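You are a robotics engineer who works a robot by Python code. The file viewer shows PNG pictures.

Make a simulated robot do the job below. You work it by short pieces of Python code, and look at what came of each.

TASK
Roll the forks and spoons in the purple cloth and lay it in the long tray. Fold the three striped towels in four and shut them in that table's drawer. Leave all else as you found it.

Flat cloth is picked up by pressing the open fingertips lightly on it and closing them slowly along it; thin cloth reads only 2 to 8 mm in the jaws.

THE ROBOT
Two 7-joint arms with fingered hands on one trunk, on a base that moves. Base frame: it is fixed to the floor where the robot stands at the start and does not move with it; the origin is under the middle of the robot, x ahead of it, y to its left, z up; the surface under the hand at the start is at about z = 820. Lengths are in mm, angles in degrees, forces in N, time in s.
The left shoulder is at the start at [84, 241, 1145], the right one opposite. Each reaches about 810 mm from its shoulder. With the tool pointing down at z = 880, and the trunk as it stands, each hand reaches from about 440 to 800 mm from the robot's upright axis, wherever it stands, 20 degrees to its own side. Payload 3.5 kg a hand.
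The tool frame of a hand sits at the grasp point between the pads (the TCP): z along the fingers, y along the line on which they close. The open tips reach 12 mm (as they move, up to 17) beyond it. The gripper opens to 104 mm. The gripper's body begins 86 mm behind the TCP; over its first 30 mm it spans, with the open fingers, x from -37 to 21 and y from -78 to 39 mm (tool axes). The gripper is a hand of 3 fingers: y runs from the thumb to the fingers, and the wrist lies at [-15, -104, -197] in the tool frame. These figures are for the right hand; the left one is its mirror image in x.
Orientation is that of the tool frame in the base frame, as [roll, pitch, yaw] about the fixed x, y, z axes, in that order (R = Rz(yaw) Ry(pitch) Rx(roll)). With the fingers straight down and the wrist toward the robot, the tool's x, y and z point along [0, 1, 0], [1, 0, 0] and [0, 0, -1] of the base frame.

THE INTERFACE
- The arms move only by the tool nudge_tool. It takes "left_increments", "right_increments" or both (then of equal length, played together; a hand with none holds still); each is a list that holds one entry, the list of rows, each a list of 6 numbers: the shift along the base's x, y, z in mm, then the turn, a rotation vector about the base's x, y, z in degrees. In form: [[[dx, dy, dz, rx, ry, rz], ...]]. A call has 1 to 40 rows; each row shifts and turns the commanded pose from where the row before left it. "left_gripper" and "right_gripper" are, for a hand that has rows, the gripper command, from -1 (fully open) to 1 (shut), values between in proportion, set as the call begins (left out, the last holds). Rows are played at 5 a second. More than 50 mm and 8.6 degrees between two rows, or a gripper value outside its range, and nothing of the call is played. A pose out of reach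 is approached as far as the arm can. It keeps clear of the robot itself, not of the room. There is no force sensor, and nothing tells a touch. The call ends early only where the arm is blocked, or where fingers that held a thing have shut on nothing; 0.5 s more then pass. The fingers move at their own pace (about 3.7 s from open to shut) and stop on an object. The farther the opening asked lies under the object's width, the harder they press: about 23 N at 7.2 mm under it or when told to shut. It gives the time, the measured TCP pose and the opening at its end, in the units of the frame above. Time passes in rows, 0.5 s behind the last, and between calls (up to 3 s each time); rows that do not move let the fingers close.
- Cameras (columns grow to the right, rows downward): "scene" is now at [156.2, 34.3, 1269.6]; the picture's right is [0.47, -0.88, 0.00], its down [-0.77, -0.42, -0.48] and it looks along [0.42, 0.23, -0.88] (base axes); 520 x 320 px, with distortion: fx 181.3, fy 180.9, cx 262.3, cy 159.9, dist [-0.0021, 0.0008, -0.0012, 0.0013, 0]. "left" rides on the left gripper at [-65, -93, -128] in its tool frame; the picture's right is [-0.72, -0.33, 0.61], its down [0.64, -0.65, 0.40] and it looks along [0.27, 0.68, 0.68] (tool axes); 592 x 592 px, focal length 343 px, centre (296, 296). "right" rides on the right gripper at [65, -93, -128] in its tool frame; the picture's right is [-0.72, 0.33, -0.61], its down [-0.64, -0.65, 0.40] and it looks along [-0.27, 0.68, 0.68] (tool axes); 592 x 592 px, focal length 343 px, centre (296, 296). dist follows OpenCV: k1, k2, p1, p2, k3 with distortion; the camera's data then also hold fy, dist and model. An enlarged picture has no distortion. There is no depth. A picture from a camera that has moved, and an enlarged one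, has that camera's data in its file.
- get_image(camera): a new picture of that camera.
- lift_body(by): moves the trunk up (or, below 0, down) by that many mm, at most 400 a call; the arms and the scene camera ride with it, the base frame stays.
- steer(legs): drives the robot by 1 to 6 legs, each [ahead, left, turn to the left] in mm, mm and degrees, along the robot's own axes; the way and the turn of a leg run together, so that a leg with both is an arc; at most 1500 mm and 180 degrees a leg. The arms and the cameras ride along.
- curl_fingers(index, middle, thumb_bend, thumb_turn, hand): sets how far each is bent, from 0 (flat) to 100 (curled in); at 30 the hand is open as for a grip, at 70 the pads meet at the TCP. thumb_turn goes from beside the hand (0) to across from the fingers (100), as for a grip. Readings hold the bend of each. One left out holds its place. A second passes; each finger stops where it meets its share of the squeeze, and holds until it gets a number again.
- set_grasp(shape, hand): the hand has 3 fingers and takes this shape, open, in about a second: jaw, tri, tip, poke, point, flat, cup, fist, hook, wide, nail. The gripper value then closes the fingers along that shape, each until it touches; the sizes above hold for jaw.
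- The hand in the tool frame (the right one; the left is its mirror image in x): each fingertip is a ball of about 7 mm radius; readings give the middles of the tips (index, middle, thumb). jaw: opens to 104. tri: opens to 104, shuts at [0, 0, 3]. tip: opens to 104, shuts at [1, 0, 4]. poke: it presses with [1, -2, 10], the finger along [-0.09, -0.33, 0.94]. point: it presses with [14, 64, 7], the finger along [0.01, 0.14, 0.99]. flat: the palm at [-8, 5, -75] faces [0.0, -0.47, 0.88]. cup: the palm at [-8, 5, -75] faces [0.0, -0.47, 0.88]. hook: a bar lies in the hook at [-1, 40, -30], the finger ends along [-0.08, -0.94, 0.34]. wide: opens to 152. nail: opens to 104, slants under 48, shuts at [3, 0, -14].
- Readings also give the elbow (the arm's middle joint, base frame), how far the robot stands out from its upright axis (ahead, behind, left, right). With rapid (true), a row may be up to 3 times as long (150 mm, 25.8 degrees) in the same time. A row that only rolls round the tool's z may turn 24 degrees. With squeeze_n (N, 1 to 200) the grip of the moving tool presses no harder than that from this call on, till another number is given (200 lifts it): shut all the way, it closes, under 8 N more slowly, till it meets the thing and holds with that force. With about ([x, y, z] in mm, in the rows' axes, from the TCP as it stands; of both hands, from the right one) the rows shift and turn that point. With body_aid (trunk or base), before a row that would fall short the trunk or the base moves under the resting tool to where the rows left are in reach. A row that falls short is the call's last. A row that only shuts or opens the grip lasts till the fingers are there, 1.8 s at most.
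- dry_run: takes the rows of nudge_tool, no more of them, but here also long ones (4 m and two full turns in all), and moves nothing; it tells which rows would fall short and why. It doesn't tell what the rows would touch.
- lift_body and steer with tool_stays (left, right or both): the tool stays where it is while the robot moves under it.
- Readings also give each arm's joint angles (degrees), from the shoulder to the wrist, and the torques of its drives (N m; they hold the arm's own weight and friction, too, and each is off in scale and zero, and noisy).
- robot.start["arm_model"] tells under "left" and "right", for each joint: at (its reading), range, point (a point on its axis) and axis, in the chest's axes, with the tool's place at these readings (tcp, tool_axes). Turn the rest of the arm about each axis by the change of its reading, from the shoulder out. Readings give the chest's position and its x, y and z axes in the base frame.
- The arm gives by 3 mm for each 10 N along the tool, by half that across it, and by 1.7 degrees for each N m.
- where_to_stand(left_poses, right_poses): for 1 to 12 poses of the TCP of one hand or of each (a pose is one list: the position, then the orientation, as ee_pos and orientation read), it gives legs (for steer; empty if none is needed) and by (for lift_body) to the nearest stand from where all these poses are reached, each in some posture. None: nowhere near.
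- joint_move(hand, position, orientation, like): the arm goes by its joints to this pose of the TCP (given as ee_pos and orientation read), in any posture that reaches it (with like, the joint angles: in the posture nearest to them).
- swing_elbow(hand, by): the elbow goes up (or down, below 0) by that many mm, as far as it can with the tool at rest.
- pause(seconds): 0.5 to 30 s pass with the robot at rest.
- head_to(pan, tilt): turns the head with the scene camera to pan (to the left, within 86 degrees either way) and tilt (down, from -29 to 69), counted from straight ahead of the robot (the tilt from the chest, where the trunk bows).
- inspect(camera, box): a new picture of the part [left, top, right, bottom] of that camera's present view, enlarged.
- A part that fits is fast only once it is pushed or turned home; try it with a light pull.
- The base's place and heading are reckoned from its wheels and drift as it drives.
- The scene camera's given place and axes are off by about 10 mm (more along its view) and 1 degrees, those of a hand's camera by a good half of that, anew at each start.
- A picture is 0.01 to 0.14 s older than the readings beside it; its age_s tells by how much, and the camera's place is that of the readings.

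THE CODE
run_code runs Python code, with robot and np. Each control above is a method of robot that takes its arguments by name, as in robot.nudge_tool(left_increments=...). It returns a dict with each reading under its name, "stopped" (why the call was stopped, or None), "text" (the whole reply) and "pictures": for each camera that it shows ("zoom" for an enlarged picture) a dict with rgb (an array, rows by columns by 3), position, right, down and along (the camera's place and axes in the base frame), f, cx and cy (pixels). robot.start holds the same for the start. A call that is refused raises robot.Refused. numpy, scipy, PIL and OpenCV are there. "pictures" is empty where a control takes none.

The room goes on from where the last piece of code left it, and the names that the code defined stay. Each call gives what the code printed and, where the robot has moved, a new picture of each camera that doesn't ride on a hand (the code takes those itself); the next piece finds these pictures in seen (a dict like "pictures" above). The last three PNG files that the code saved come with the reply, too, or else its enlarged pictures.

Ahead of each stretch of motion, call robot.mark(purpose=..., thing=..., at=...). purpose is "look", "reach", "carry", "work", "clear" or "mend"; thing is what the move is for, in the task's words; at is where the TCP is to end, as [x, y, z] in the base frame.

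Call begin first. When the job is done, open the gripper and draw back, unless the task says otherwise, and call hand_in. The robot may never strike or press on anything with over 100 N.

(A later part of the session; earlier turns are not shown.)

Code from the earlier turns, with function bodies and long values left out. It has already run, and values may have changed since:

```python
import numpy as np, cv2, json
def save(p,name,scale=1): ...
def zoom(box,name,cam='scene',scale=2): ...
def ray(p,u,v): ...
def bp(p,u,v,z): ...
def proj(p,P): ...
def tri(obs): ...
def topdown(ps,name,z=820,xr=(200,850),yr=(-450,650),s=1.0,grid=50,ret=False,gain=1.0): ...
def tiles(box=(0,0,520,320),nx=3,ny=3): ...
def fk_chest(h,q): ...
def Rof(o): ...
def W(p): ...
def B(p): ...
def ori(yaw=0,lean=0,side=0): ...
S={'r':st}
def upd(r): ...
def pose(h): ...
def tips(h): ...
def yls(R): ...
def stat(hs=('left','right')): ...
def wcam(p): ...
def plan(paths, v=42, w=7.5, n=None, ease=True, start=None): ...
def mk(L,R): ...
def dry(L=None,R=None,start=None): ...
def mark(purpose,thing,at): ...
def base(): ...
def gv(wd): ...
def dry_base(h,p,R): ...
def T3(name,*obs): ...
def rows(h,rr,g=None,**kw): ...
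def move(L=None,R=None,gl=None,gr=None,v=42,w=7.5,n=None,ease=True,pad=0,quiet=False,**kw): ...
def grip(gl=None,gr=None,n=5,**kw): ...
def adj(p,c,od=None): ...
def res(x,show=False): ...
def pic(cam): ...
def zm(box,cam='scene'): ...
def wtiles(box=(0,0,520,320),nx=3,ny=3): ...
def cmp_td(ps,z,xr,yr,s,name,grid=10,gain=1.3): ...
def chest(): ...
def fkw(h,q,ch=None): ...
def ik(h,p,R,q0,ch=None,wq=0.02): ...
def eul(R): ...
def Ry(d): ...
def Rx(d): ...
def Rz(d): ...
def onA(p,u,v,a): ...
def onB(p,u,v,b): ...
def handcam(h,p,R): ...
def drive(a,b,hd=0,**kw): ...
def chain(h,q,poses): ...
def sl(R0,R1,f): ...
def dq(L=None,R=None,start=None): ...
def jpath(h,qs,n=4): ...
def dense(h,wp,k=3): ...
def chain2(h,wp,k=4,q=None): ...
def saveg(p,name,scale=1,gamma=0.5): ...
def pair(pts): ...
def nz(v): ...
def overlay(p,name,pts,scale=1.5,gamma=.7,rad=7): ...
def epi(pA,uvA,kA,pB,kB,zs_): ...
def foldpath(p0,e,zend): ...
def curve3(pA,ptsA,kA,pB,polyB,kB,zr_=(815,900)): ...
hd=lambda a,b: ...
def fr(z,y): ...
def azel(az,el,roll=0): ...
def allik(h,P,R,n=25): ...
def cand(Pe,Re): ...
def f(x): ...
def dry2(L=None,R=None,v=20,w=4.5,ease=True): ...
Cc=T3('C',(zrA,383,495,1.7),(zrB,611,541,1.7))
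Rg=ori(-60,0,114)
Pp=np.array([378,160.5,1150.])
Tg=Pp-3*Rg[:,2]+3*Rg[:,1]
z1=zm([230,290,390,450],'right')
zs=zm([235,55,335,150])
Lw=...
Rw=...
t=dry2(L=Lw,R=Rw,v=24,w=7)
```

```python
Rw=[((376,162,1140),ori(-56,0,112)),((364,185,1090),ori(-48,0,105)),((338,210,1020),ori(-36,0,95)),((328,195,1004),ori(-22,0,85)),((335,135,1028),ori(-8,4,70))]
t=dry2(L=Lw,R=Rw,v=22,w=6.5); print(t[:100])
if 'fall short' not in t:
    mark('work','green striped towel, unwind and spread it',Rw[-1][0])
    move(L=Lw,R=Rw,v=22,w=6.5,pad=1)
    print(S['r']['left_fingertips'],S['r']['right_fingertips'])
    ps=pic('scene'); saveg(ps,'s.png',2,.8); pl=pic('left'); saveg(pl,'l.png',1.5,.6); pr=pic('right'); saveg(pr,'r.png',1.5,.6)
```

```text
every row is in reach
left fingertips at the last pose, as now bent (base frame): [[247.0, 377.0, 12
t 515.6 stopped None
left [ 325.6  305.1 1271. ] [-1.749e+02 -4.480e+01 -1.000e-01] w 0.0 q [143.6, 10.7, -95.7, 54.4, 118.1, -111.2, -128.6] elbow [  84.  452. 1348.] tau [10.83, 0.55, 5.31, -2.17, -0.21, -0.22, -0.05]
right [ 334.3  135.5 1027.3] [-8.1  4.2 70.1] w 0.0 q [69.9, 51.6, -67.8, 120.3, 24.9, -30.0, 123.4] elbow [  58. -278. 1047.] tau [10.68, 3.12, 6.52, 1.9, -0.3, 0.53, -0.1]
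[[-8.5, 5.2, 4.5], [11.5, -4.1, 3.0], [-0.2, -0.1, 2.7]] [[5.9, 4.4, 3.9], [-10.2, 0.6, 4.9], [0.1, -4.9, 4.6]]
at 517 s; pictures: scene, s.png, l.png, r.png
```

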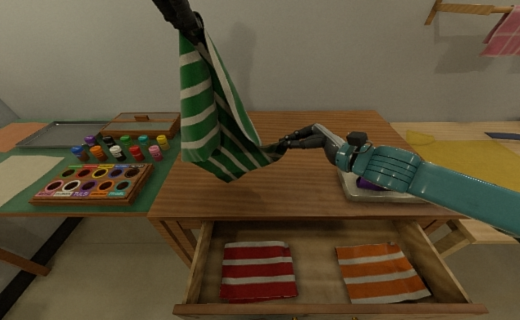

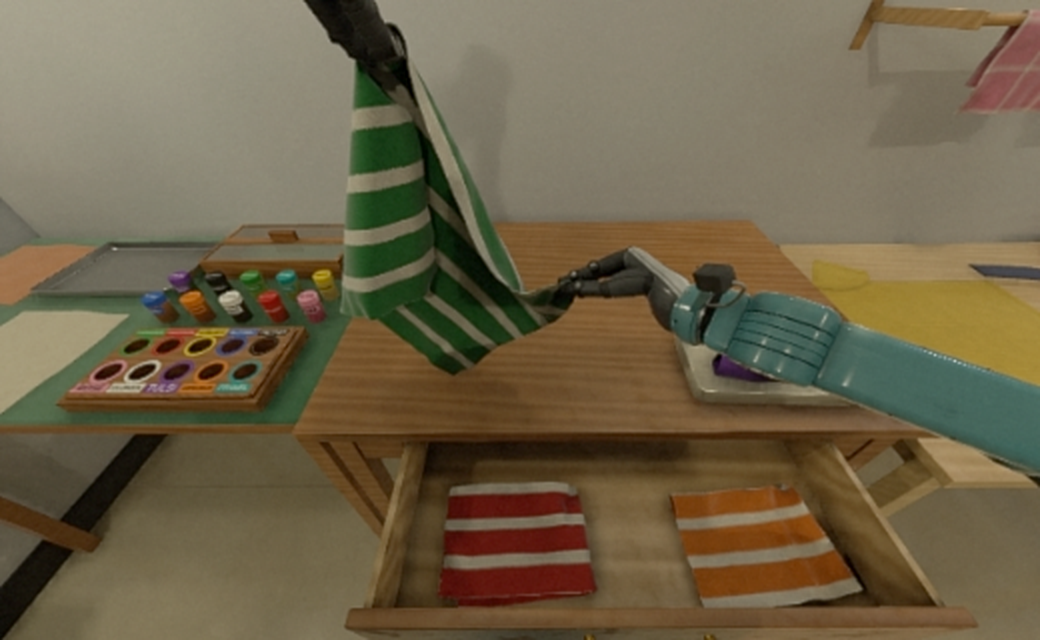

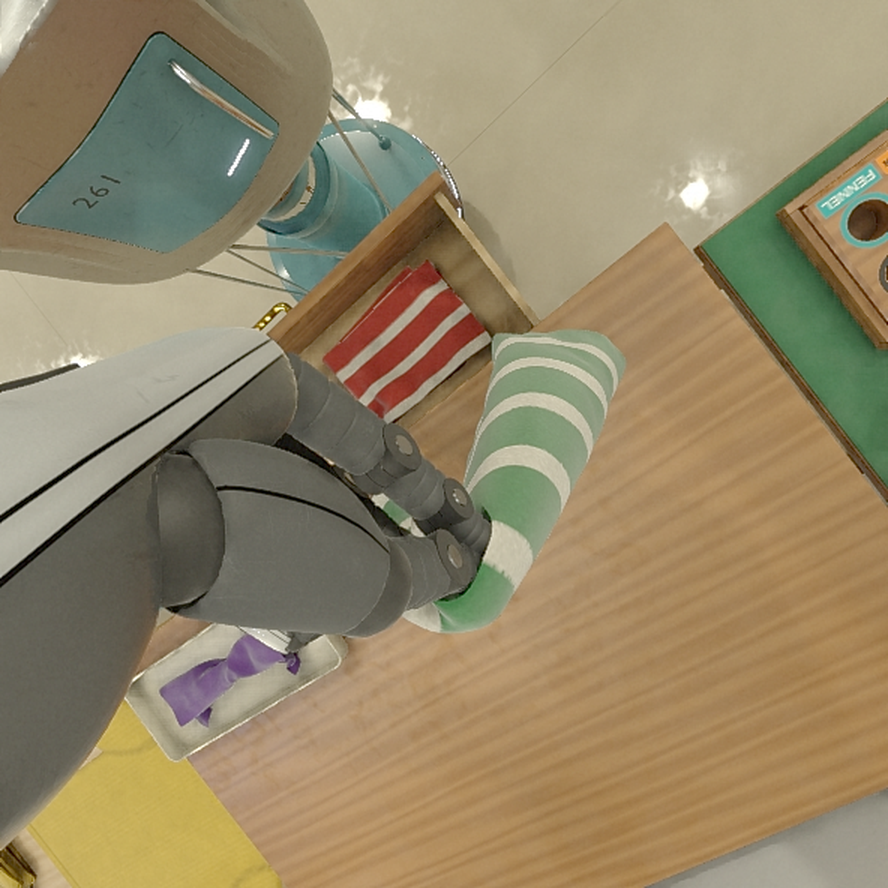

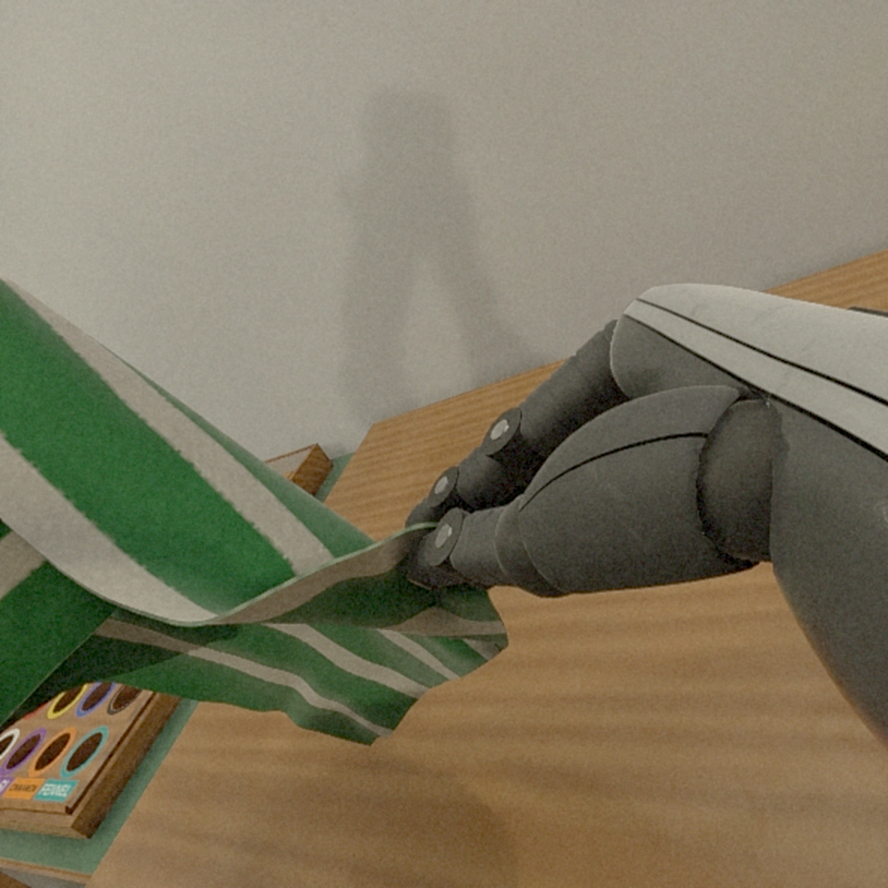

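```python
bL,bR=372,20
for sd in (0,-10,-18):
    Lw=[((338,335,1235),ori(-176,-43,sd*0.4)),((352,bL,1160),ori(-178,-40,sd))]
    Rw=[((345,75,1105),ori(-4,14,45)),((358,bR,1160),ori(0,24,22))]
    L2=Lw+[((300,bL,1146),ori(-178,-38,sd)),((245,bL,1100),ori(-178,-38,sd)),((300,bL,1064),ori(-178,-38,sd)),((470,bL,963),ori(-178,-42,sd)),((384,bL,902),ori(-178,-44,sd)),((295,bL,847),ori(-178,-44,sd))]
    print(sd,dry2(L=L2,v=40,w=7,ease=False)[:260])
print(dry2(L=Lw,R=Rw)[:200])
```

```text
0 every row is in reach
left fingertips at the last pose, as now bent (base frame): [[202.0, 436.0, 841.0], [212.0, 418.0, 847.0], [206.0, 429.0, 846.0]]
-10 every row is in reach
left fingertips at the last pose, as now bent (base frame): [[201.0, 436.0, 842.0], [213.0, 419.0, 846.0], [206.0, 429.0, 846.0]]
-18 every row is in reach
left fingertips at the last pose, as now bent (base frame): [[200.0, 436.0, 843.0], [214.0, 420.0, 845.0], [206.0, 429.0, 846.0]]
every row is in reach
left fingertips at the last pose, as now bent (base frame): [[255.0, 449.0, 1156.0], [269.0, 432.0, 1157.0], [261.0, 442.0, 1159.0]]
right fingertips at the last pose, as now ben
at 519 s; pictures: scene
```

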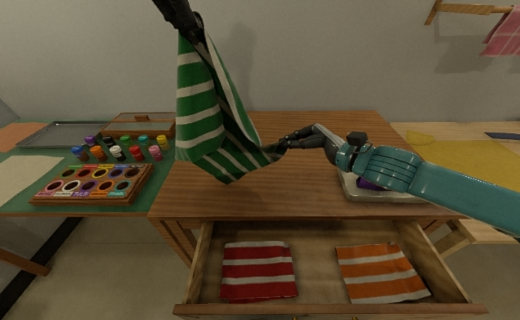

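```python
sd=-18
Lw=[((338,335,1238),ori(-176,-43,sd*0.4)),((352,bL,1165),ori(-178,-40,sd))]
Rw=[((345,72,1105),ori(-4,14,45)),((358,bR,1160),ori(0,24,22))]
mark('work','green striped towel, spread it',Rw[-1][0])
move(L=Lw,R=Rw,v=22,w=6.5,pad=2)
print(S['r']['left_fingertips'],S['r']['right_fingertips'])
ps=pic('scene'); zs=zm([130,30,390,200]); saveg(zs,'s.png',2,.7); pl=pic('left'); saveg(pl,'l.png',1.5,.6); pr=pic('right'); saveg(pr,'r.png',1.5,.6)
```

```text
t 521.9 stopped None
left [ 352.6  372.1 1164.6] [-178.   -40.1  -18. ] w 0.0 q [137.2, 14.3, -109.2, 63.5, 114.1, -107.6, -124.2] elbow [ 108.  472. 1314.] tau [12.62, 1.1, 6.04, -2.14, -0.34, -0.34, 0.05]
right [ 357.5   19.7 1160.2] [ 0.1 24.  22.3] w 0.0 q [114.1, 57.5, -78.7, 118.1, 60.7, -60.6, 73.8] elbow [  53. -297. 1192.] tau [9.61, -1.14, 6.71, -1.11, -0.64, 0.42, 0.01]
[[-8.5, 5.2, 4.5], [11.5, -4.1, 3.0], [-0.2, -0.1, 2.7]] [[6.5, 3.4, 3.7], [-10.2, 0.6, 4.9], [-1.2, -3.3, 4.0]]
at 523 s; pictures: scene, s.png, l.png, r.png
```

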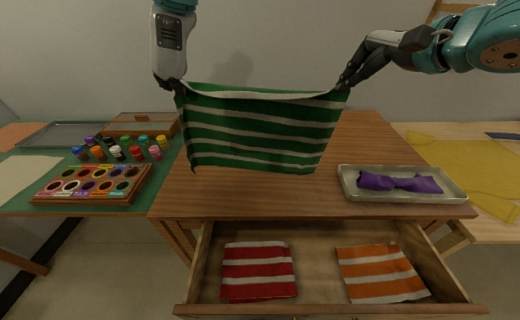

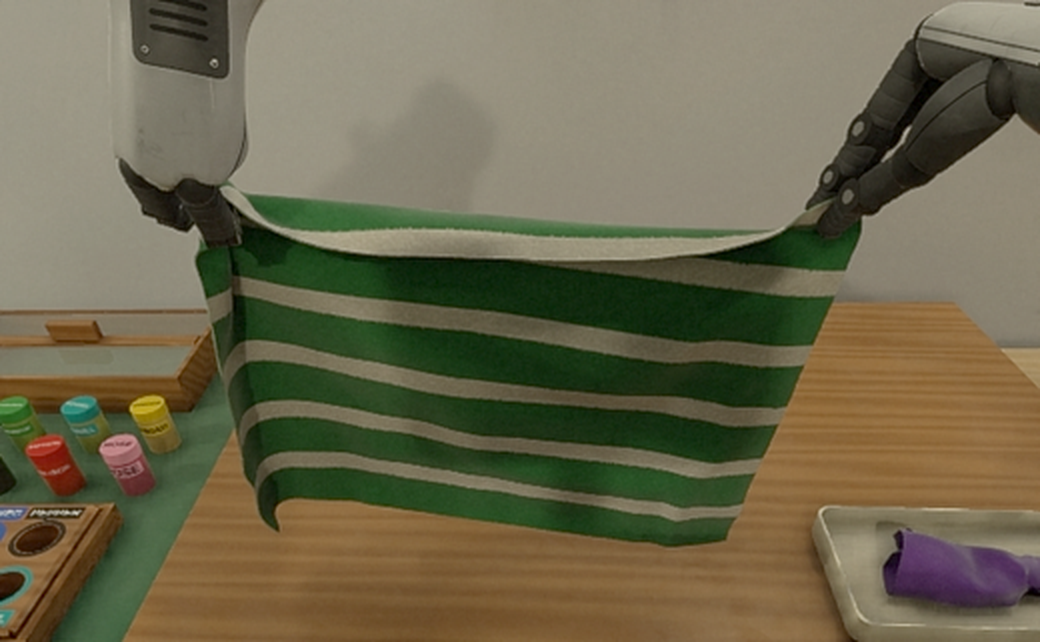

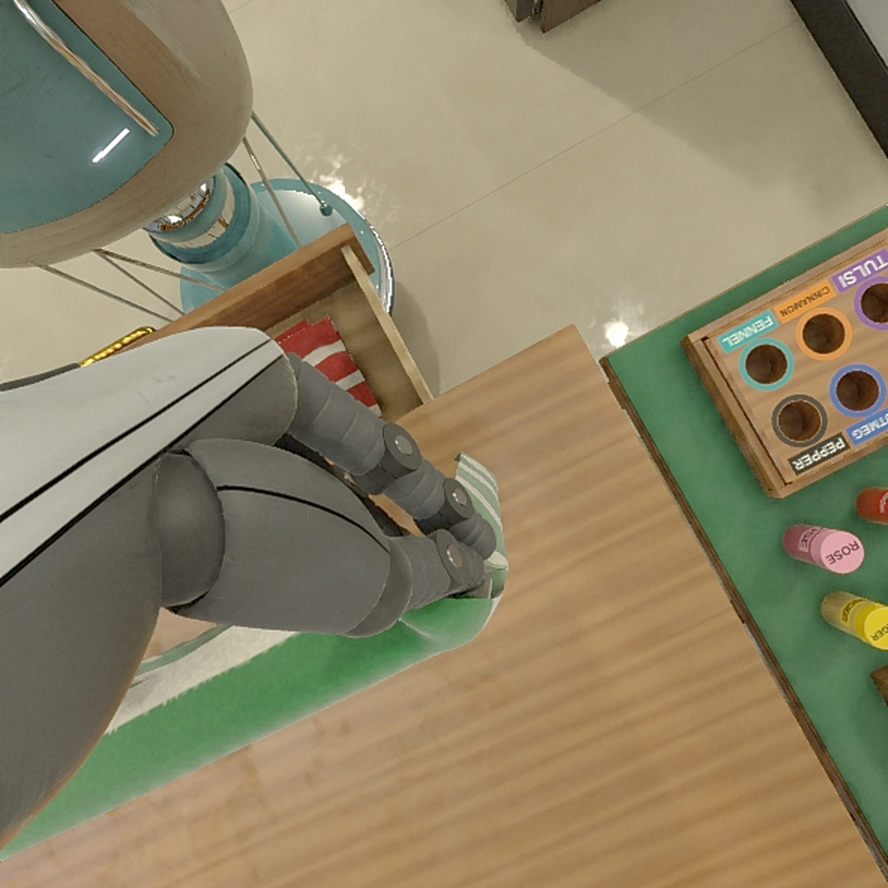

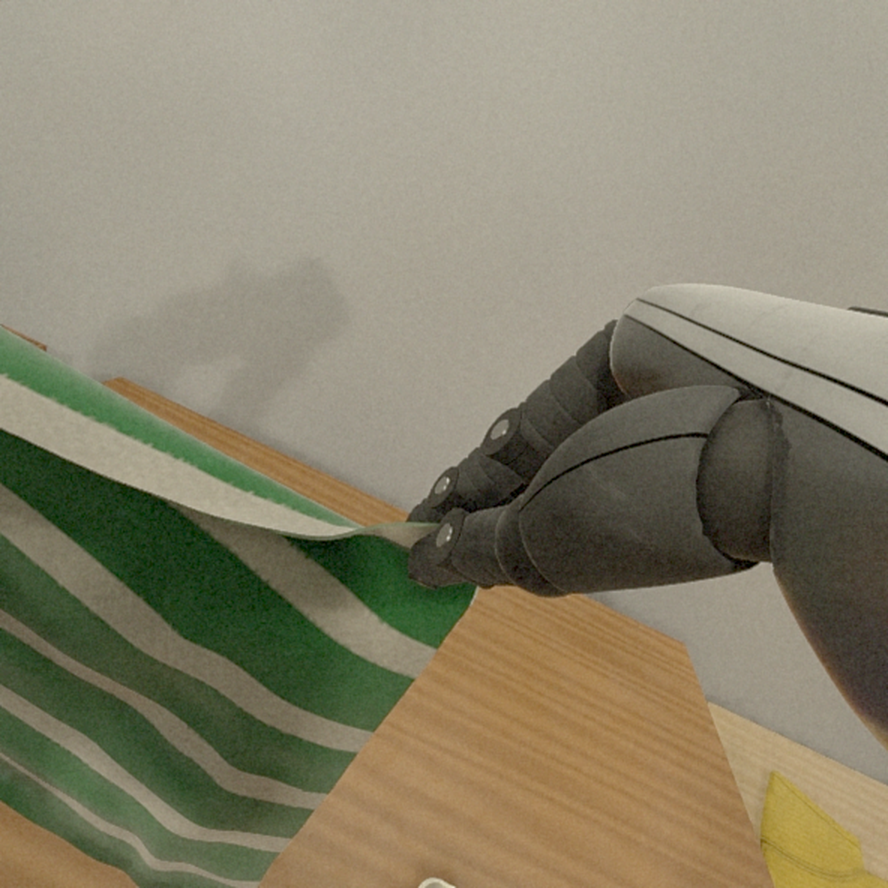

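```python
ql=np.array(S['r']['left_joint angles'])
for yw,ln,sd in [(-178,-40,-30),(-178,-40,-40),(-178,-50,-35),(-178,-50,-45),(-165,-45,-30),(-178,-60,-45),(-190,-50,-45)]:
    L2=[((352,378,1160),ori(yw,ln,sd)),((300,378,1146),ori(yw,ln,sd)),((245,378,1100),ori(yw,ln,sd)),((300,378,1064),ori(yw,ln,sd)),((470,378,963),ori(yw,ln,sd)),((384,378,902),ori(yw,ln,sd)),((295,378,850),ori(yw,ln,sd))]
    R=ori(yw,ln,sd); lg=0.5*R[:,0]-0.87*R[:,2]
    print(yw,ln,sd,'long',np.round(lg,2),'y',np.round(R[:,1],2),dry2(L=L2,v=40,w=7,ease=False)[:150].replace('\n',' '))
T3("A'",(zs,278,533,2),(pl,457,455,1.5))
print([np.round(bp(zs,727/2,540/2,z)) for z in (870,880,890)])
z1=zm([150,60,230,120]); saveg(z1,'z1.png',1.8,.5)
```

```text
-178 -40 -30 long [-0.29 -0.88  0.39] y [-0.77 -0.03 -0.64] left hand would fall short: row 11 (row 11: the arm is stretched; short by 25.0 mm and 0.0 degrees; another posture of the arm reaches the last pose; 
-178 -40 -40 long [-0.19 -0.95  0.26] y [-0.77 -0.03 -0.64] left hand would fall short: row 12, 13 (row 12: the arm is stretched; short by 26.0 mm and 0.0 degrees; another posture of the arm reaches the last po
-178 -50 -35 long [-0.29 -0.92  0.27] y [-0.64 -0.02 -0.77] every row is in reach left fingertips at the last pose, as now bent (base frame): [[197.0, 441.0, 847.0], [214.0, 428.0, 846.0], [204.0, 435.0, 849.0]
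-178 -50 -45 long [-0.17 -0.98  0.17] y [-0.64 -0.02 -0.77] left hand would fall short: row 13, 14 (row 13: the arm is stretched; short by 7.0 mm and 0.0 degrees; another posture of the arm reaches the last pos
-165 -45 -30 long [-0.12 -0.93  0.36] y [-0.68 -0.18 -0.71] left hand would fall short: row 12, 13 (row 12: the arm is stretched; short by 11.0 mm and 0.0 degrees; another posture of the arm reaches the last po
-178 -60 -45 long [-0.19 -0.98  0.13] y [-0.5  -0.02 -0.87] every row is in reach left fingertips at the last pose, as now bent (base frame): [[196.0, 441.0, 847.0], [215.0, 431.0, 847.0], [204.0, 436.0, 849.0]
-190 -50 -45 long [-0.37 -0.92  0.17] y [-0.63  0.11 -0.77] every row is in reach left fingertips at the last pose, as now bent (base frame): [[198.0, 442.0, 848.0], [214.0, 428.0, 845.0], [204.0, 436.0, 849.0]
A' [316.9 377.4 943.3] [3.3, 3.3]
[array([383.,  21., 870.]), array([373.,  25., 880.]), array([364.,  28., 890.])]
at 524 s; pictures: scene, z1.png
```

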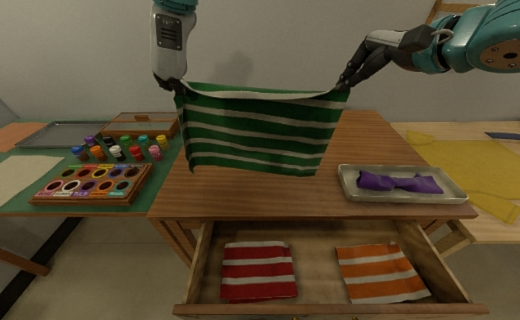

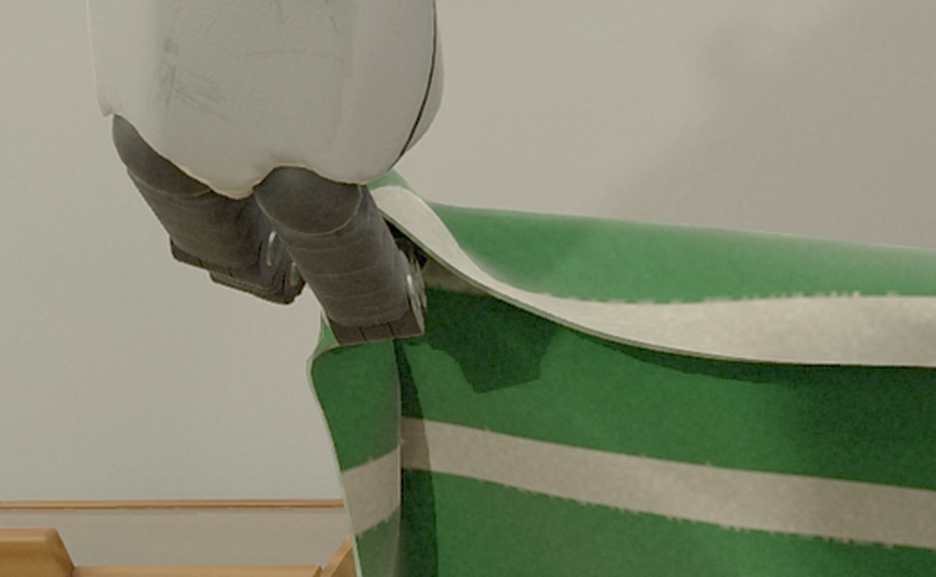

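```python
RL=ori(-180,-55,-42); RR=ori(0,26,22)
Lw=[((305,380,1146),RL)]; Rw=[((305,14,1146),RR)]
t=dry2(L=Lw+[((245,380,1100),RL),((300,380,1064),RL),((470,380,963),ori(-180,-59,-42)),((295,380,856),ori(-180,-52,-42))],v=30,w=6); print(t[:200])
if 'fall short' not in t:
    mark('work','green striped towel, first fold',Rw[-1][0])
    move(L=Lw,R=Rw,v=14,w=4.5,pad=2)
    print(S['r']['left_fingertips'],S['r']['right_fingertips'])
    zs=zm([120,40,400,215]); saveg(zs,'s.png',2,.7); pl=pic('left'); saveg(pl,'l.png',1.5,.6); pr=pic('right'); saveg(pr,'r.png',1.5,.6)
```

```text
every row is in reach
left fingertips at the last pose, as now bent (base frame): [[196.0, 443.0, 853.0], [214.0, 431.0, 852.0], [204.0, 438.0, 855.0]]
t 526.4 stopped None
left [ 305.4  380.1 1145.3] [179.9 -54.8 -42. ] w 0.0 q [142.6, 12.7, -116.8, 86.4, 108.7, -104.5, -90.8] elbow [  93.  465. 1335.] tau [11.06, 1.96, 5.95, -3.28, -0.38, -0.57, -0.1]
right [ 304.9   15.  1146. ] [ 0.1 26.2 22.1] w 0.0 q [114.6, 64.9, -79.1, 132.3, 56.4, -62.6, 81.4] elbow [  21. -320. 1186.] tau [8.5, -1.7, 6.1, -2.03, -0.59, 0.32, -0.04]
[[-7.6, 4.5, 4.9], [11.5, -4.1, 3.0], [-0.2, -0.1, 2.7]] [[6.5, 3.4, 3.7], [-10.2, 0.6, 4.9], [-1.2, -3.3, 4.0]]
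at 528 s; pictures: scene, s.png, l.png, r.png
```

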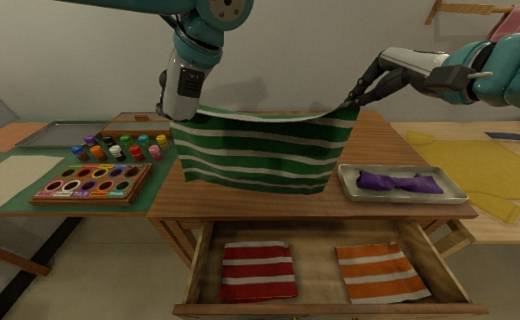

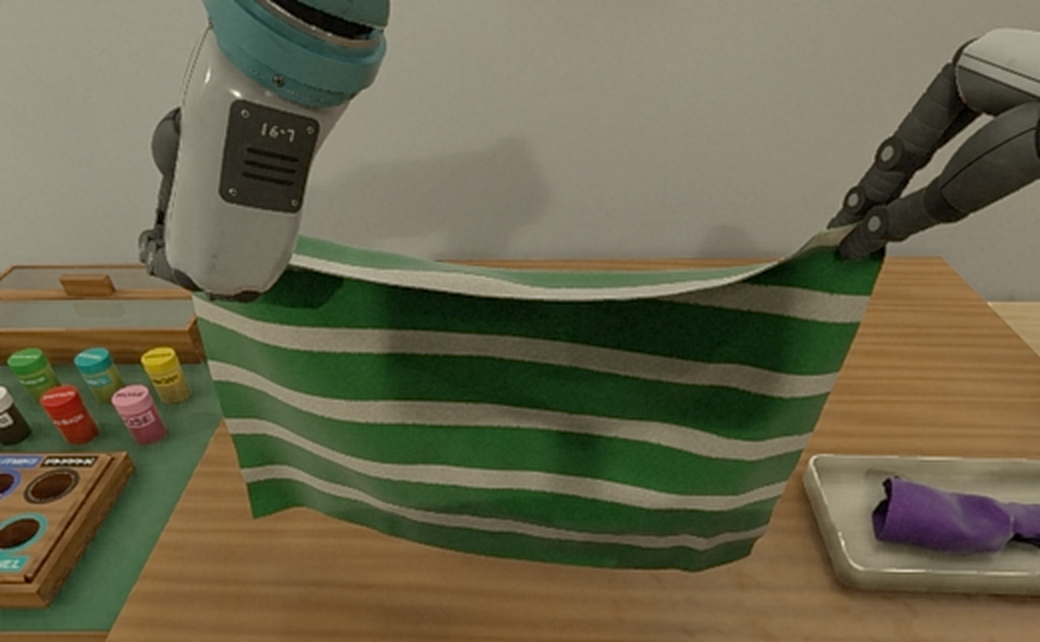

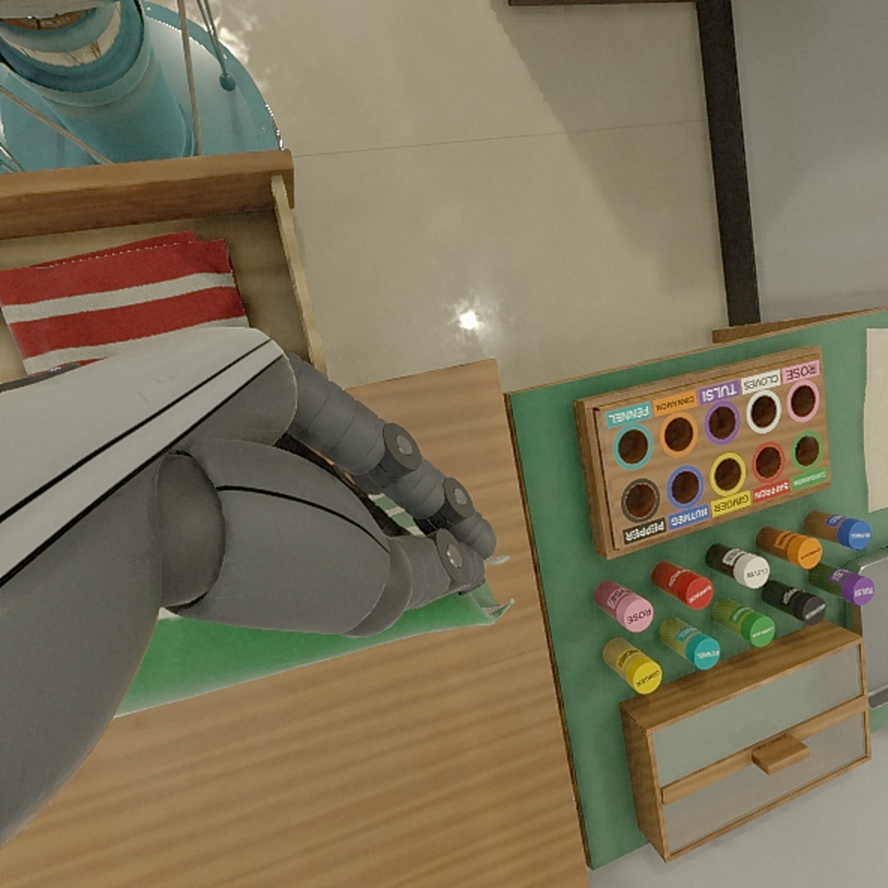

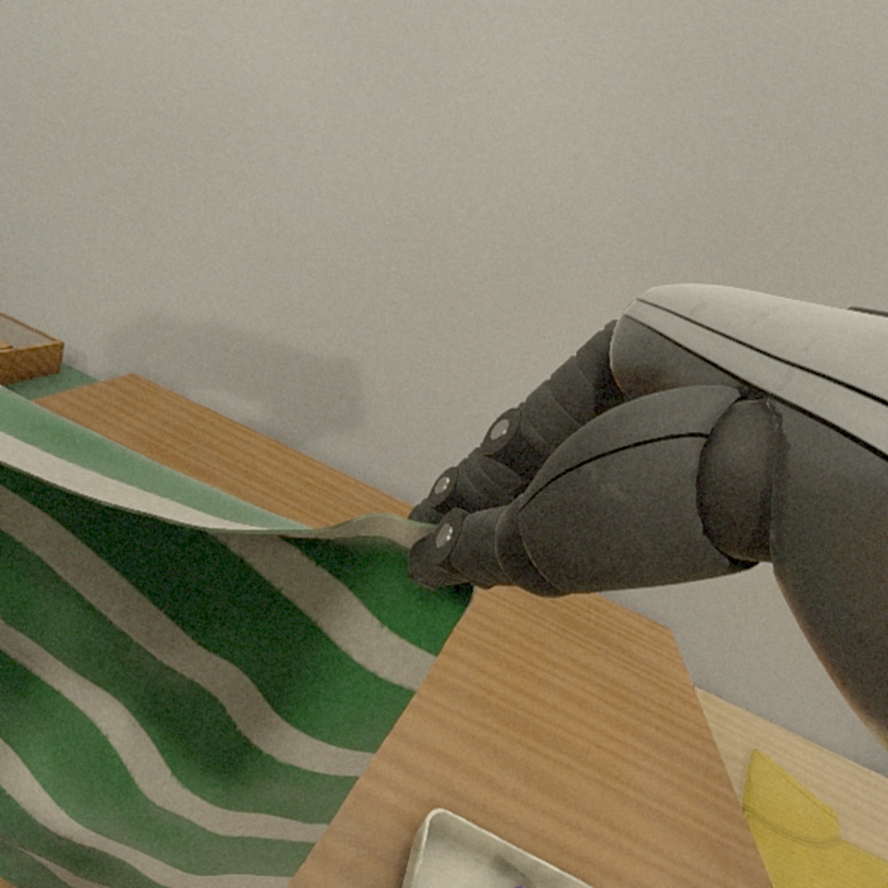

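```python
top=curve3(pr,[(400,518),(370,516),(330,530),(280,536),(210,531),(140,513),(70,492),(5,466)],1.5,zs,[(840,228),(815,238),(790,256),(750,275),(700,290),(640,298),(570,299),(500,297),(430,290),(360,279),(292,265)],2,(1080,1180))
top=np.array(top); print(np.linalg.norm(np.diff(top,axis=0),axis=1).sum(), top[-1,1]-top[0,1])
for nm,(u,v) in dict(L=(254,518),mid=(520,562),R2=(690,571),R=(750,553)).items():
    print(nm,[np.round(onA(zs,u/2,v/2,a)).tolist() for a in (310,330,350,370)])
# right edge by both cameras
re=curve3(pr,[(470,600),(440,655),(416,690),(372,755),(335,825),(300,875)],1.5,zs,[(884,255),(868,296),(860,322),(842,372),(808,436),(787,482),(768,525),(750,553)],2,(860,1150))
```

```text
[ 307.4   31.5 1144.5] 0.1
[ 302.7   40.1 1143.2] 0.0
[ 312.7   51.5 1125.2] 0.1
[ 308.2   65.7 1117.5] 3.6
[ 277.1   75.8 1133. ] 6.5
[ 257.3   84.  1145.8] 2.7
[ 269.   110.5 1131.5] 0.1
[ 221.7   83.1 1174.5] 0.1
213.107250482206 51.654635494186905
L [[310.0, 405.0, 911.0], [330.0, 418.0, 887.0], [350.0, 431.0, 864.0], [370.0, 444.0, 841.0]]
mid [[310.0, 199.0, 857.0], [330.0, 200.0, 830.0], [350.0, 201.0, 804.0], [370.0, 202.0, 778.0]]
R2 [[310.0, 57.0, 845.0], [330.0, 49.0, 819.0], [350.0, 42.0, 792.0], [370.0, 34.0, 765.0]]
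R [[310.0, 12.0, 870.0], [330.0, 2.0, 844.0], [350.0, -8.0, 819.0], [370.0, -18.0, 793.0]]
[3.0170e+02 3.0000e-01 1.1322e+03] 0.3
[ 3.0320e+02 -4.0000e-01  1.1062e+03] 0.1
[ 298.     1.8 1093.2] 0.4
[ 289.9    5.3 1067.2] 0.2
[3.099e+02 8.000e-01 9.945e+02] 0.1
[310.2   3.4 952.5] 0.2
at 528 s; pictures: none, as the robot has not moved
```

```python
L1=[((234,385,1120),RL),((220,385,1074),RL)]; R1=[((250,11,1128),RR),((238,10,1090),RR)]
L2=[((288,385,1050),RL),((378,385,1003),ori(-180,-57,-42)),((468,385,960),ori(-180,-59,-42))]; R2=[((300,10,1064),RR),((385,10,1012),ori(0,27,22)),((470,10,963),ori(0,28,22))]
t=dry2(L=L1+L2,R=R1+R2,v=24,w=6,ease=False); print(t[:300])
if 'fall short' not in t:
    move(L=L1,R=R1,v=18,w=4.5,pad=2)
    print(S['r']['left_fingertips'],S['r']['right_fingertips'])
    zs=zm([100,60,420,260]); saveg(zs,'s.png',2,.7); pl=pic('left'); saveg(pl,'l.png',1.2,.6); pr=pic('right'); saveg(pr,'r.png',1.2,.6)
```

```text
right hand would fall short: row 4, 5 (row 4: joint 4 at its end (1 is at the shoulder); short by 17.0 mm and 0.0 degrees; another posture of the arm reaches the last pose; with body_aid the robot looks for a place from which the rows are in reach)
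left fingertips at the last pose, as now bent (base
at 529 s; pictures: scene
```

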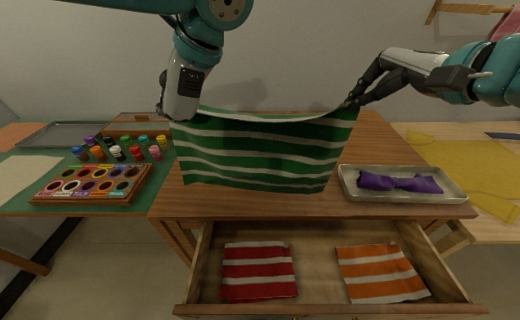

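```python
RR1=ori(0,16,18)
R1=[((250,11,1128),ori(0,19,19)),((239,10,1090),RR1)]
R2=[((300,10,1064),ori(0,22,20)),((385,10,1012),ori(0,26,20)),((470,10,963),ori(0,28,20))]
t=dry2(L=L1+L2,R=R1+R2,v=24,w=6,ease=False); print(t[:300])
if 'fall short' not in t:
    move(L=L1,R=R1,v=18,w=4.5,pad=2)
    print(S['r']['left_fingertips'],S['r']['right_fingertips'])
    zs=zm([100,60,420,260]); saveg(zs,'s.png',2,.7); pl=pic('left'); saveg(pl,'l.png',1.2,.6); pr=pic('right'); saveg(pr,'r.png',1.2,.6)
```

```text
every row is in reach
left fingertips at the last pose, as now bent (base frame): [[365.0, 487.0, 956.0], [382.0, 474.0, 957.0], [372.0, 480.0, 959.0]]
right fingertips at the last pose, as now bent (base frame): [[458.0, 121.0, 963.0], [463.0, 107.0, 957.0], [455.0, 113.0, 958.0]]
t 530.8 stopped None
left [ 220.8  384.5 1072.8] [180. -55. -42.] w 0.0 q [143.0, 17.7, -117.6, 113.6, 110.3, -96.5, -69.1] elbow [  88.  492. 1334.] tau [9.86, 1.49, 5.93, -2.52, -0.14, -0.8, -0.11]
right [ 238.9   11.1 1090. ] [ 0.2 16.3 18.2] w 0.0 q [113.5, 68.1, -79.2, 143.7, 62.0, -72.1, 86.1] elbow [   8. -328. 1180.] tau [6.71, -0.17, 5.34, -1.74, -0.73, 0.08, -0.03]
[[-7.6, 4.5, 4.9], [11.5, -4.1, 3.0], [-0.2, -0.1, 2.7]] [[6.1, 4.3, 3.4], [-10.2, 0.6, 4.9], [-0.3, -3.8, 4.2]]
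at 532 s; pictures: scene, s.png, l.png, r.png
```

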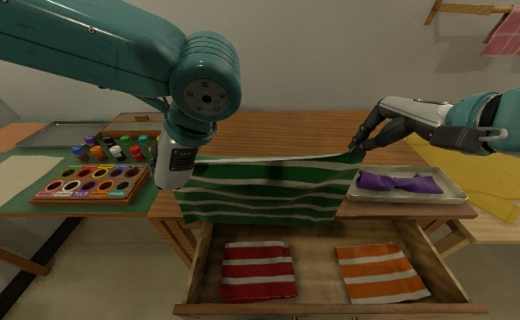

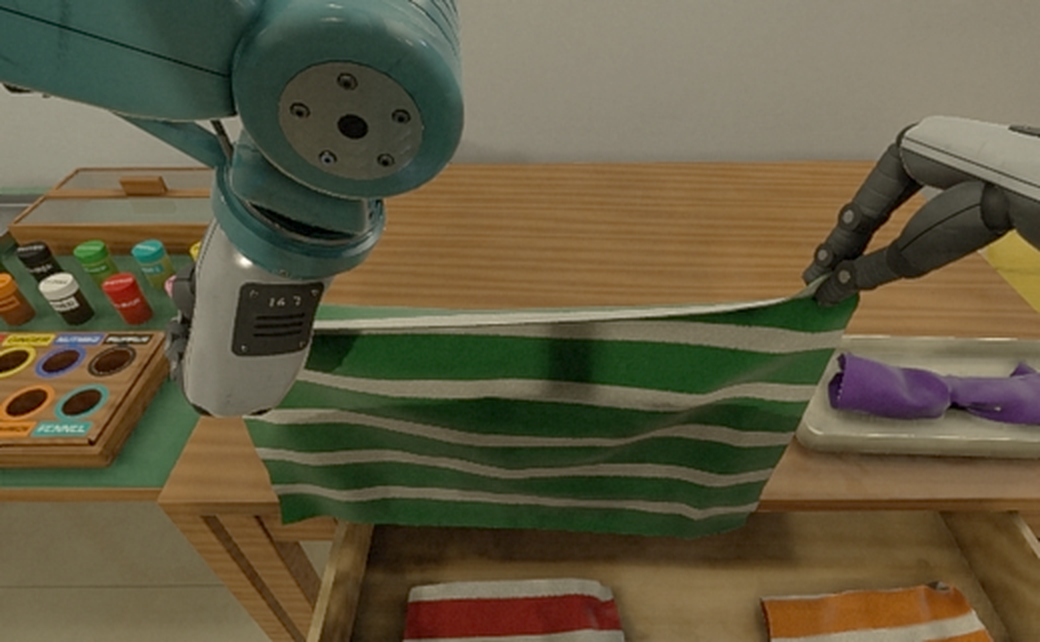

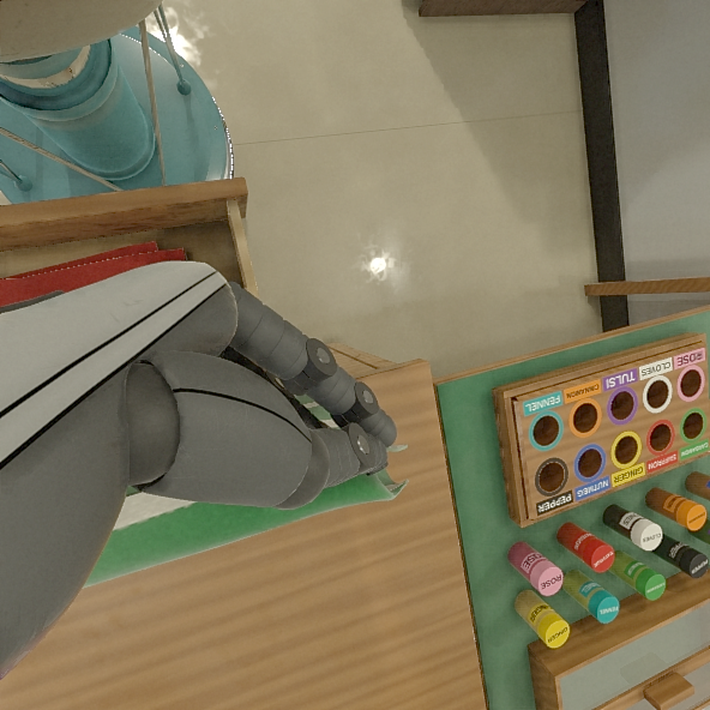

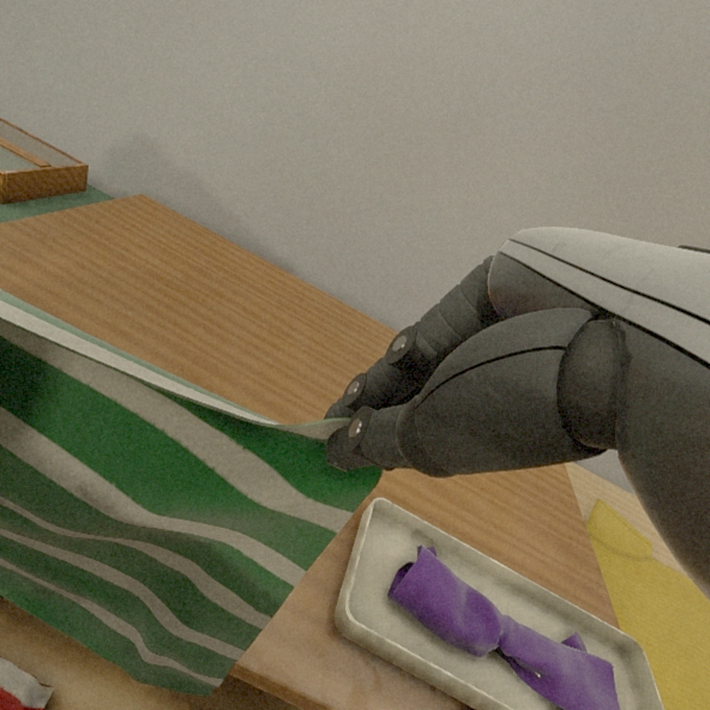

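```python
move(L=L2,R=R2,v=24,w=5,pad=1)
print(S['r']['left_fingertips'],S['r']['right_fingertips'])
zs=zm([140,90,380,240]); saveg(zs,'s.png',2,.7); pl=pic('left'); saveg(pl,'l.png',1.2,.6); pr=pic('right'); saveg(pr,'r.png',1.2,.6)
```

```text
t 535.3 stopped None
left [468.1 384.4 959.7] [179.6 -59.1 -42.2] w 0.0 q [107.1, -4.7, -121.3, 35.4, 86.5, -87.6, -109.3] elbow [ 162.  375. 1163.] tau [15.61, 1.49, 3.36, -2.13, -0.69, -0.41, -0.03]
right [469.7  10.4 963.3] [-0.1 27.9 20.1] w 0.0 q [90.8, 48.2, -89.6, 96.7, 23.9, -35.3, 86.3] elbow [  92. -263. 1106.] tau [12.52, 2.1, 7.55, 0.65, -0.55, 0.1, 0.01]
[[-7.6, 4.5, 4.9], [11.5, -4.1, 3.0], [-0.2, -0.1, 2.7]] [[6.1, 3.1, 4.1], [-10.2, 0.6, 4.9], [-0.6, -4.6, 3.9]]
at 535 s; pictures: scene, s.png, l.png, r.png
```

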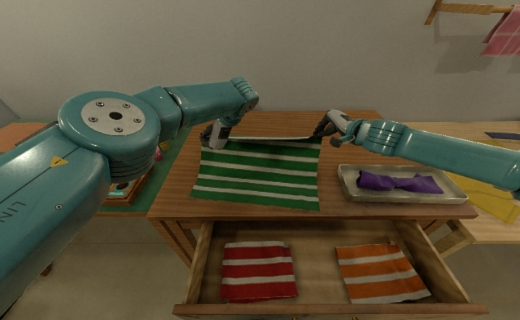

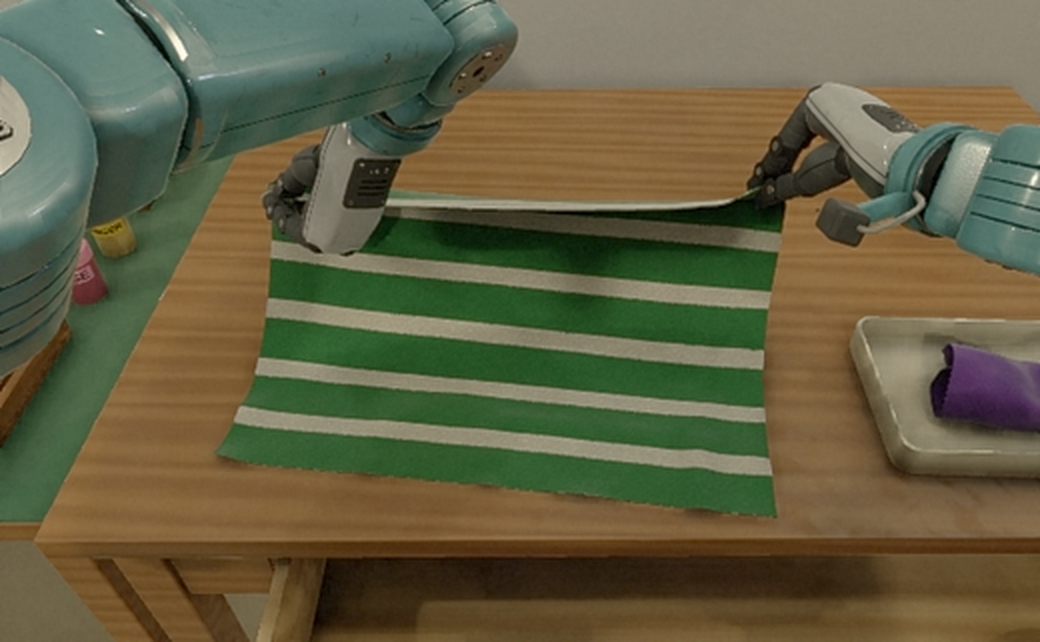

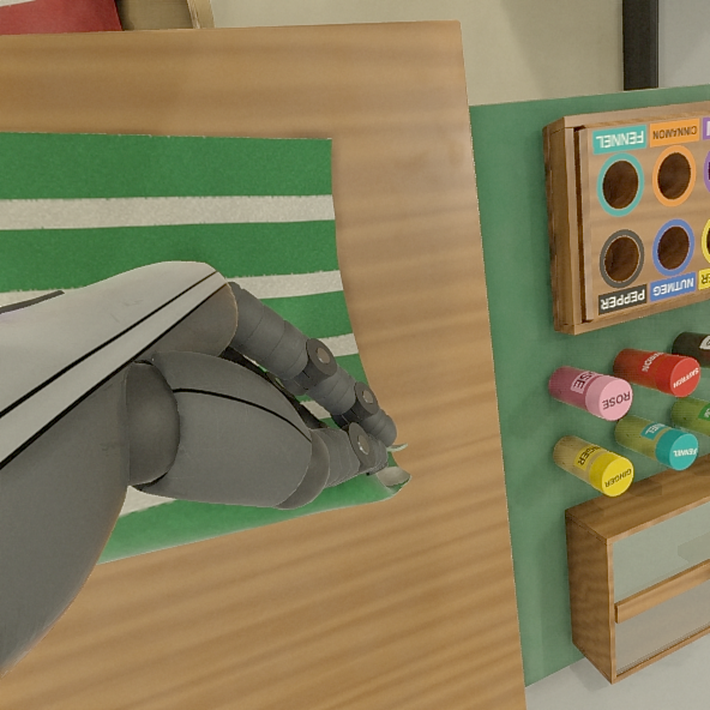

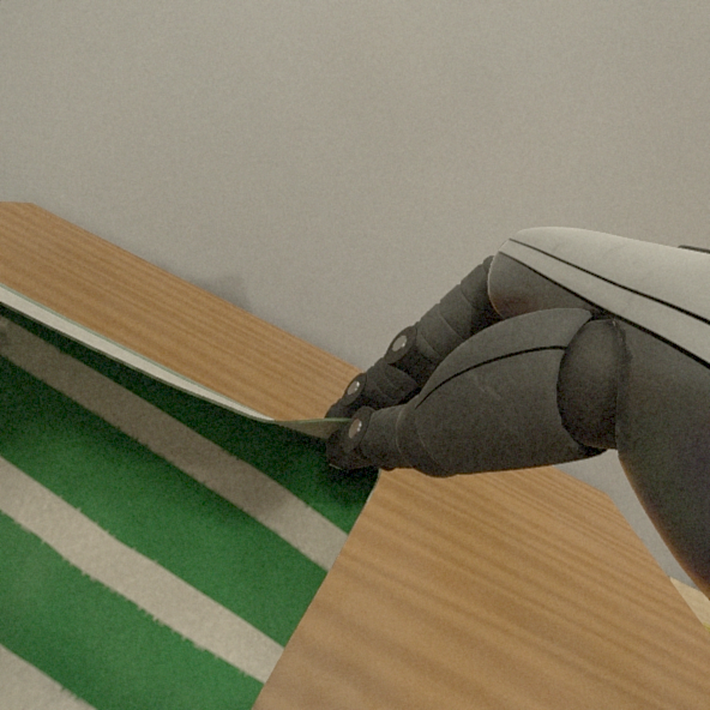

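```python
cLs=bp(zs,217/2,455/2,823); cRs=bp(zs,777/2,517/2,823); cLh=bp(pl,331/1.2,139/1.2,823)
print('scene',np.round(cLs),np.round(cRs),np.linalg.norm(cLs-cRs),'left cam',np.round(cLh),np.round(bp(pl,0/1.2,132/1.2,823)))
T3('cL',(zs,217,455,2),(pl,331,139,1.2))
print('table corner',np.round(bp(zs,35/2,541/2,821)),np.round(bp(pl,461/1.2,21/1.2,821)),np.round(bp(zs,1000/2,537/2,821)))
for u,v in [(236,424),(255,375),(769,475),(766,421)]: print(np.round(bp(zs,u/2,v/2,823)))
z1=zm([280,330,370,420],'left'); saveg(z1,'z1.png',1.5,.5)
z2=zm([230,310,370,420],'right'); saveg(z2,'z2.png',1.5,.5)
```

```text
scene [322. 428. 823.] [272.  18. 823.] 413.1924698155075 left cam [319. 430. 823.] [303. 250. 823.]
cL [320.  428.4 825.8] [1.2, 1.2]
table corner [251. 533. 821.] [251. 535. 821.] [ 258. -132.  821.]
[352. 423. 823.]
[403. 422. 823.]
[307.  16. 823.]
[357.   8. 823.]
at 535 s; pictures: z1.png, z2.png
```

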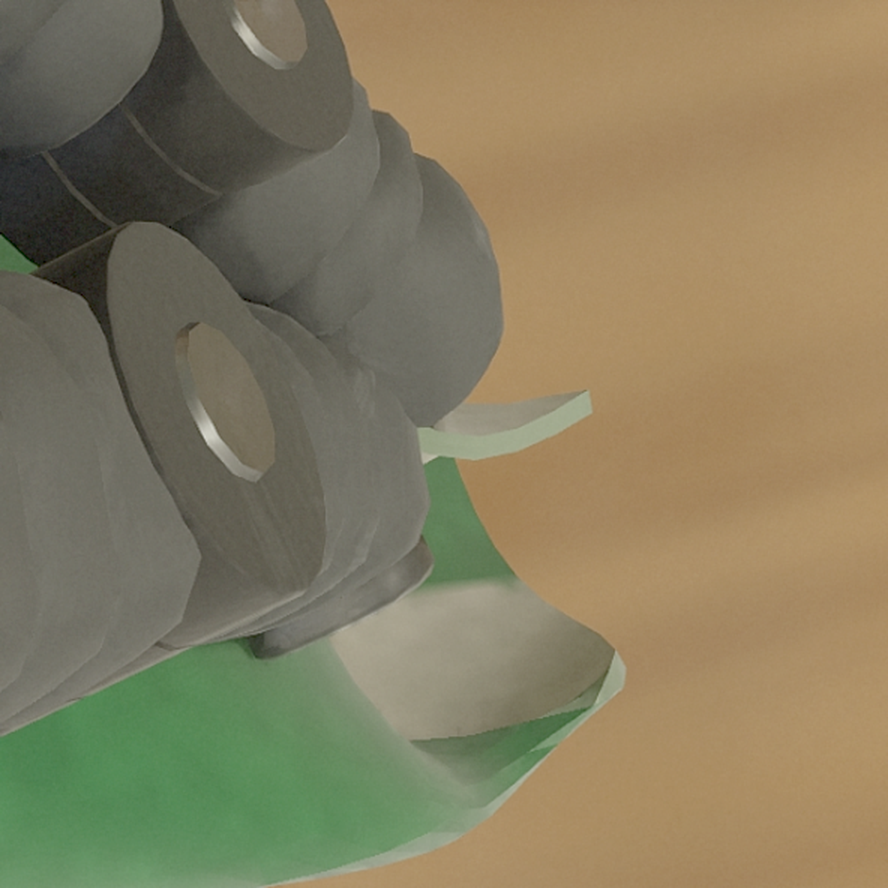

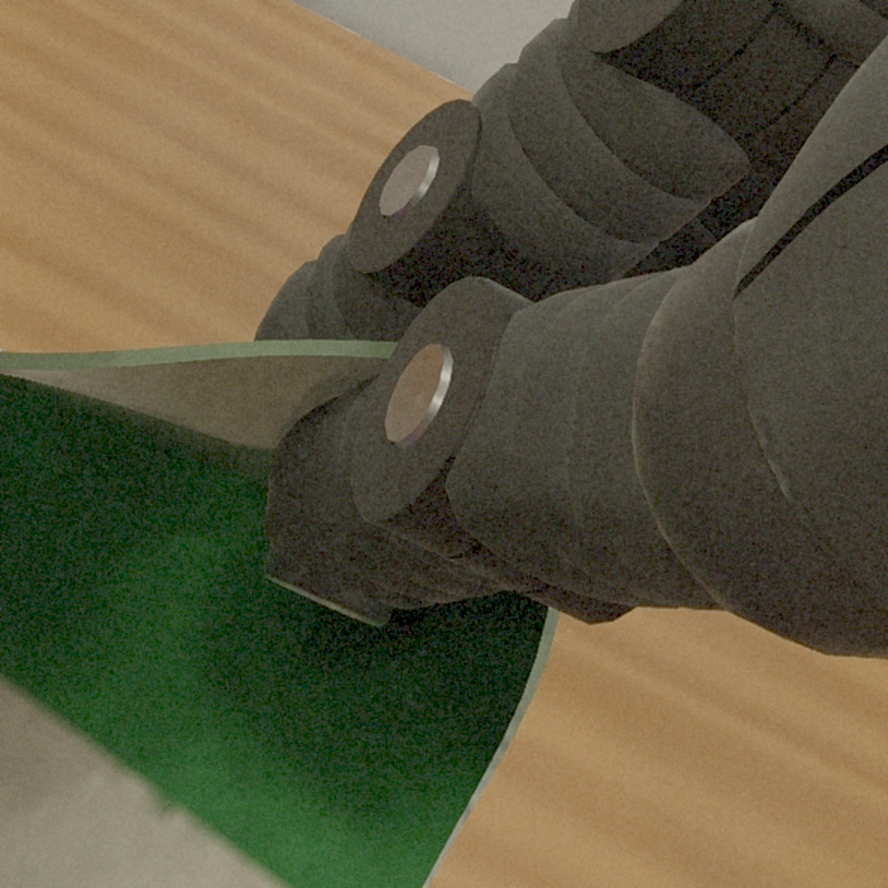

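```python
def onl(a0,b0,a,z): return (a,b0-0.116*(a-a0),z)
L3=[(onl(324,405,452,936),ori(-184,-58,-42)),(onl(324,405,412,904),ori(-186,-56,-42)),(onl(324,405,366,873),ori(-187,-54,-42)),(onl(324,405,325,855),ori(-187,-52,-42))]
R3=[(onl(285,31.5,420,934),ori(-4,31,20)),(onl(285,31.5,374,901),ori(-6,35,19)),(onl(285,31.5,327,868),ori(-7,39,18)),(onl(285,31.5,285,848),ori(-7,42,17))]
print([round(np.linalg.norm(np.array(a[0])-np.array(b[0])),1) for a,b in zip(L3,R3)])
t=dry2(L=L3,R=R3,v=18,w=5); print(t[:200])
if 'fall short' not in t:
    mark('work','green striped towel, first fold',R3[-1][0])
    move(L=L3,R=R3,v=18,w=5,pad=1)
    print(S['r']['left_fingertips'],S['r']['right_fingertips'])
    zs=zm([150,110,370,240]); saveg(zs,'s.png',2,.7); pl=pic('left'); saveg(pl,'l.png',1.2,.6); pr=pic('right'); saveg(pr,'r.png',1.2,.6)
```

```text
[np.float64(375.7), np.float64(375.6), np.float64(375.6), np.float64(375.6)]
every row is in reach
left fingertips at the last pose, as now bent (base frame): [[222.0, 477.0, 852.0], [238.0, 462.0, 850.0], [228.0, 469.0, 854.0]]
right fingertips at the last pose, as now bent (
t 538.6 stopped None
left [325.4 404.9 854. ] [173.5 -52.1 -41.6] w 0.0 q [104.2, 17.7, -119.2, 91.2, 74.9, -89.4, -80.6] elbow [ 158.  492. 1150.] tau [12.34, -0.12, 6.95, -0.47, -0.26, -0.85, -0.14]
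right [284.8  32.  848.4] [-7.1 41.9 17.3] w 0.0 q [54.3, 51.9, -91.9, 126.9, -39.9, -73.1, 112.5] elbow [  17. -278.  993.] tau [6.98, 4.7, 4.96, 3.5, -0.8, -0.65, 0.01]
[[-7.6, 4.5, 4.9], [11.5, -4.1, 3.0], [-0.2, -0.1, 2.7]] [[6.1, 3.1, 4.1], [-10.2, 0.6, 4.9], [-0.6, -4.6, 3.9]]
at 539 s; pictures: scene, s.png, l.png, r.png
```

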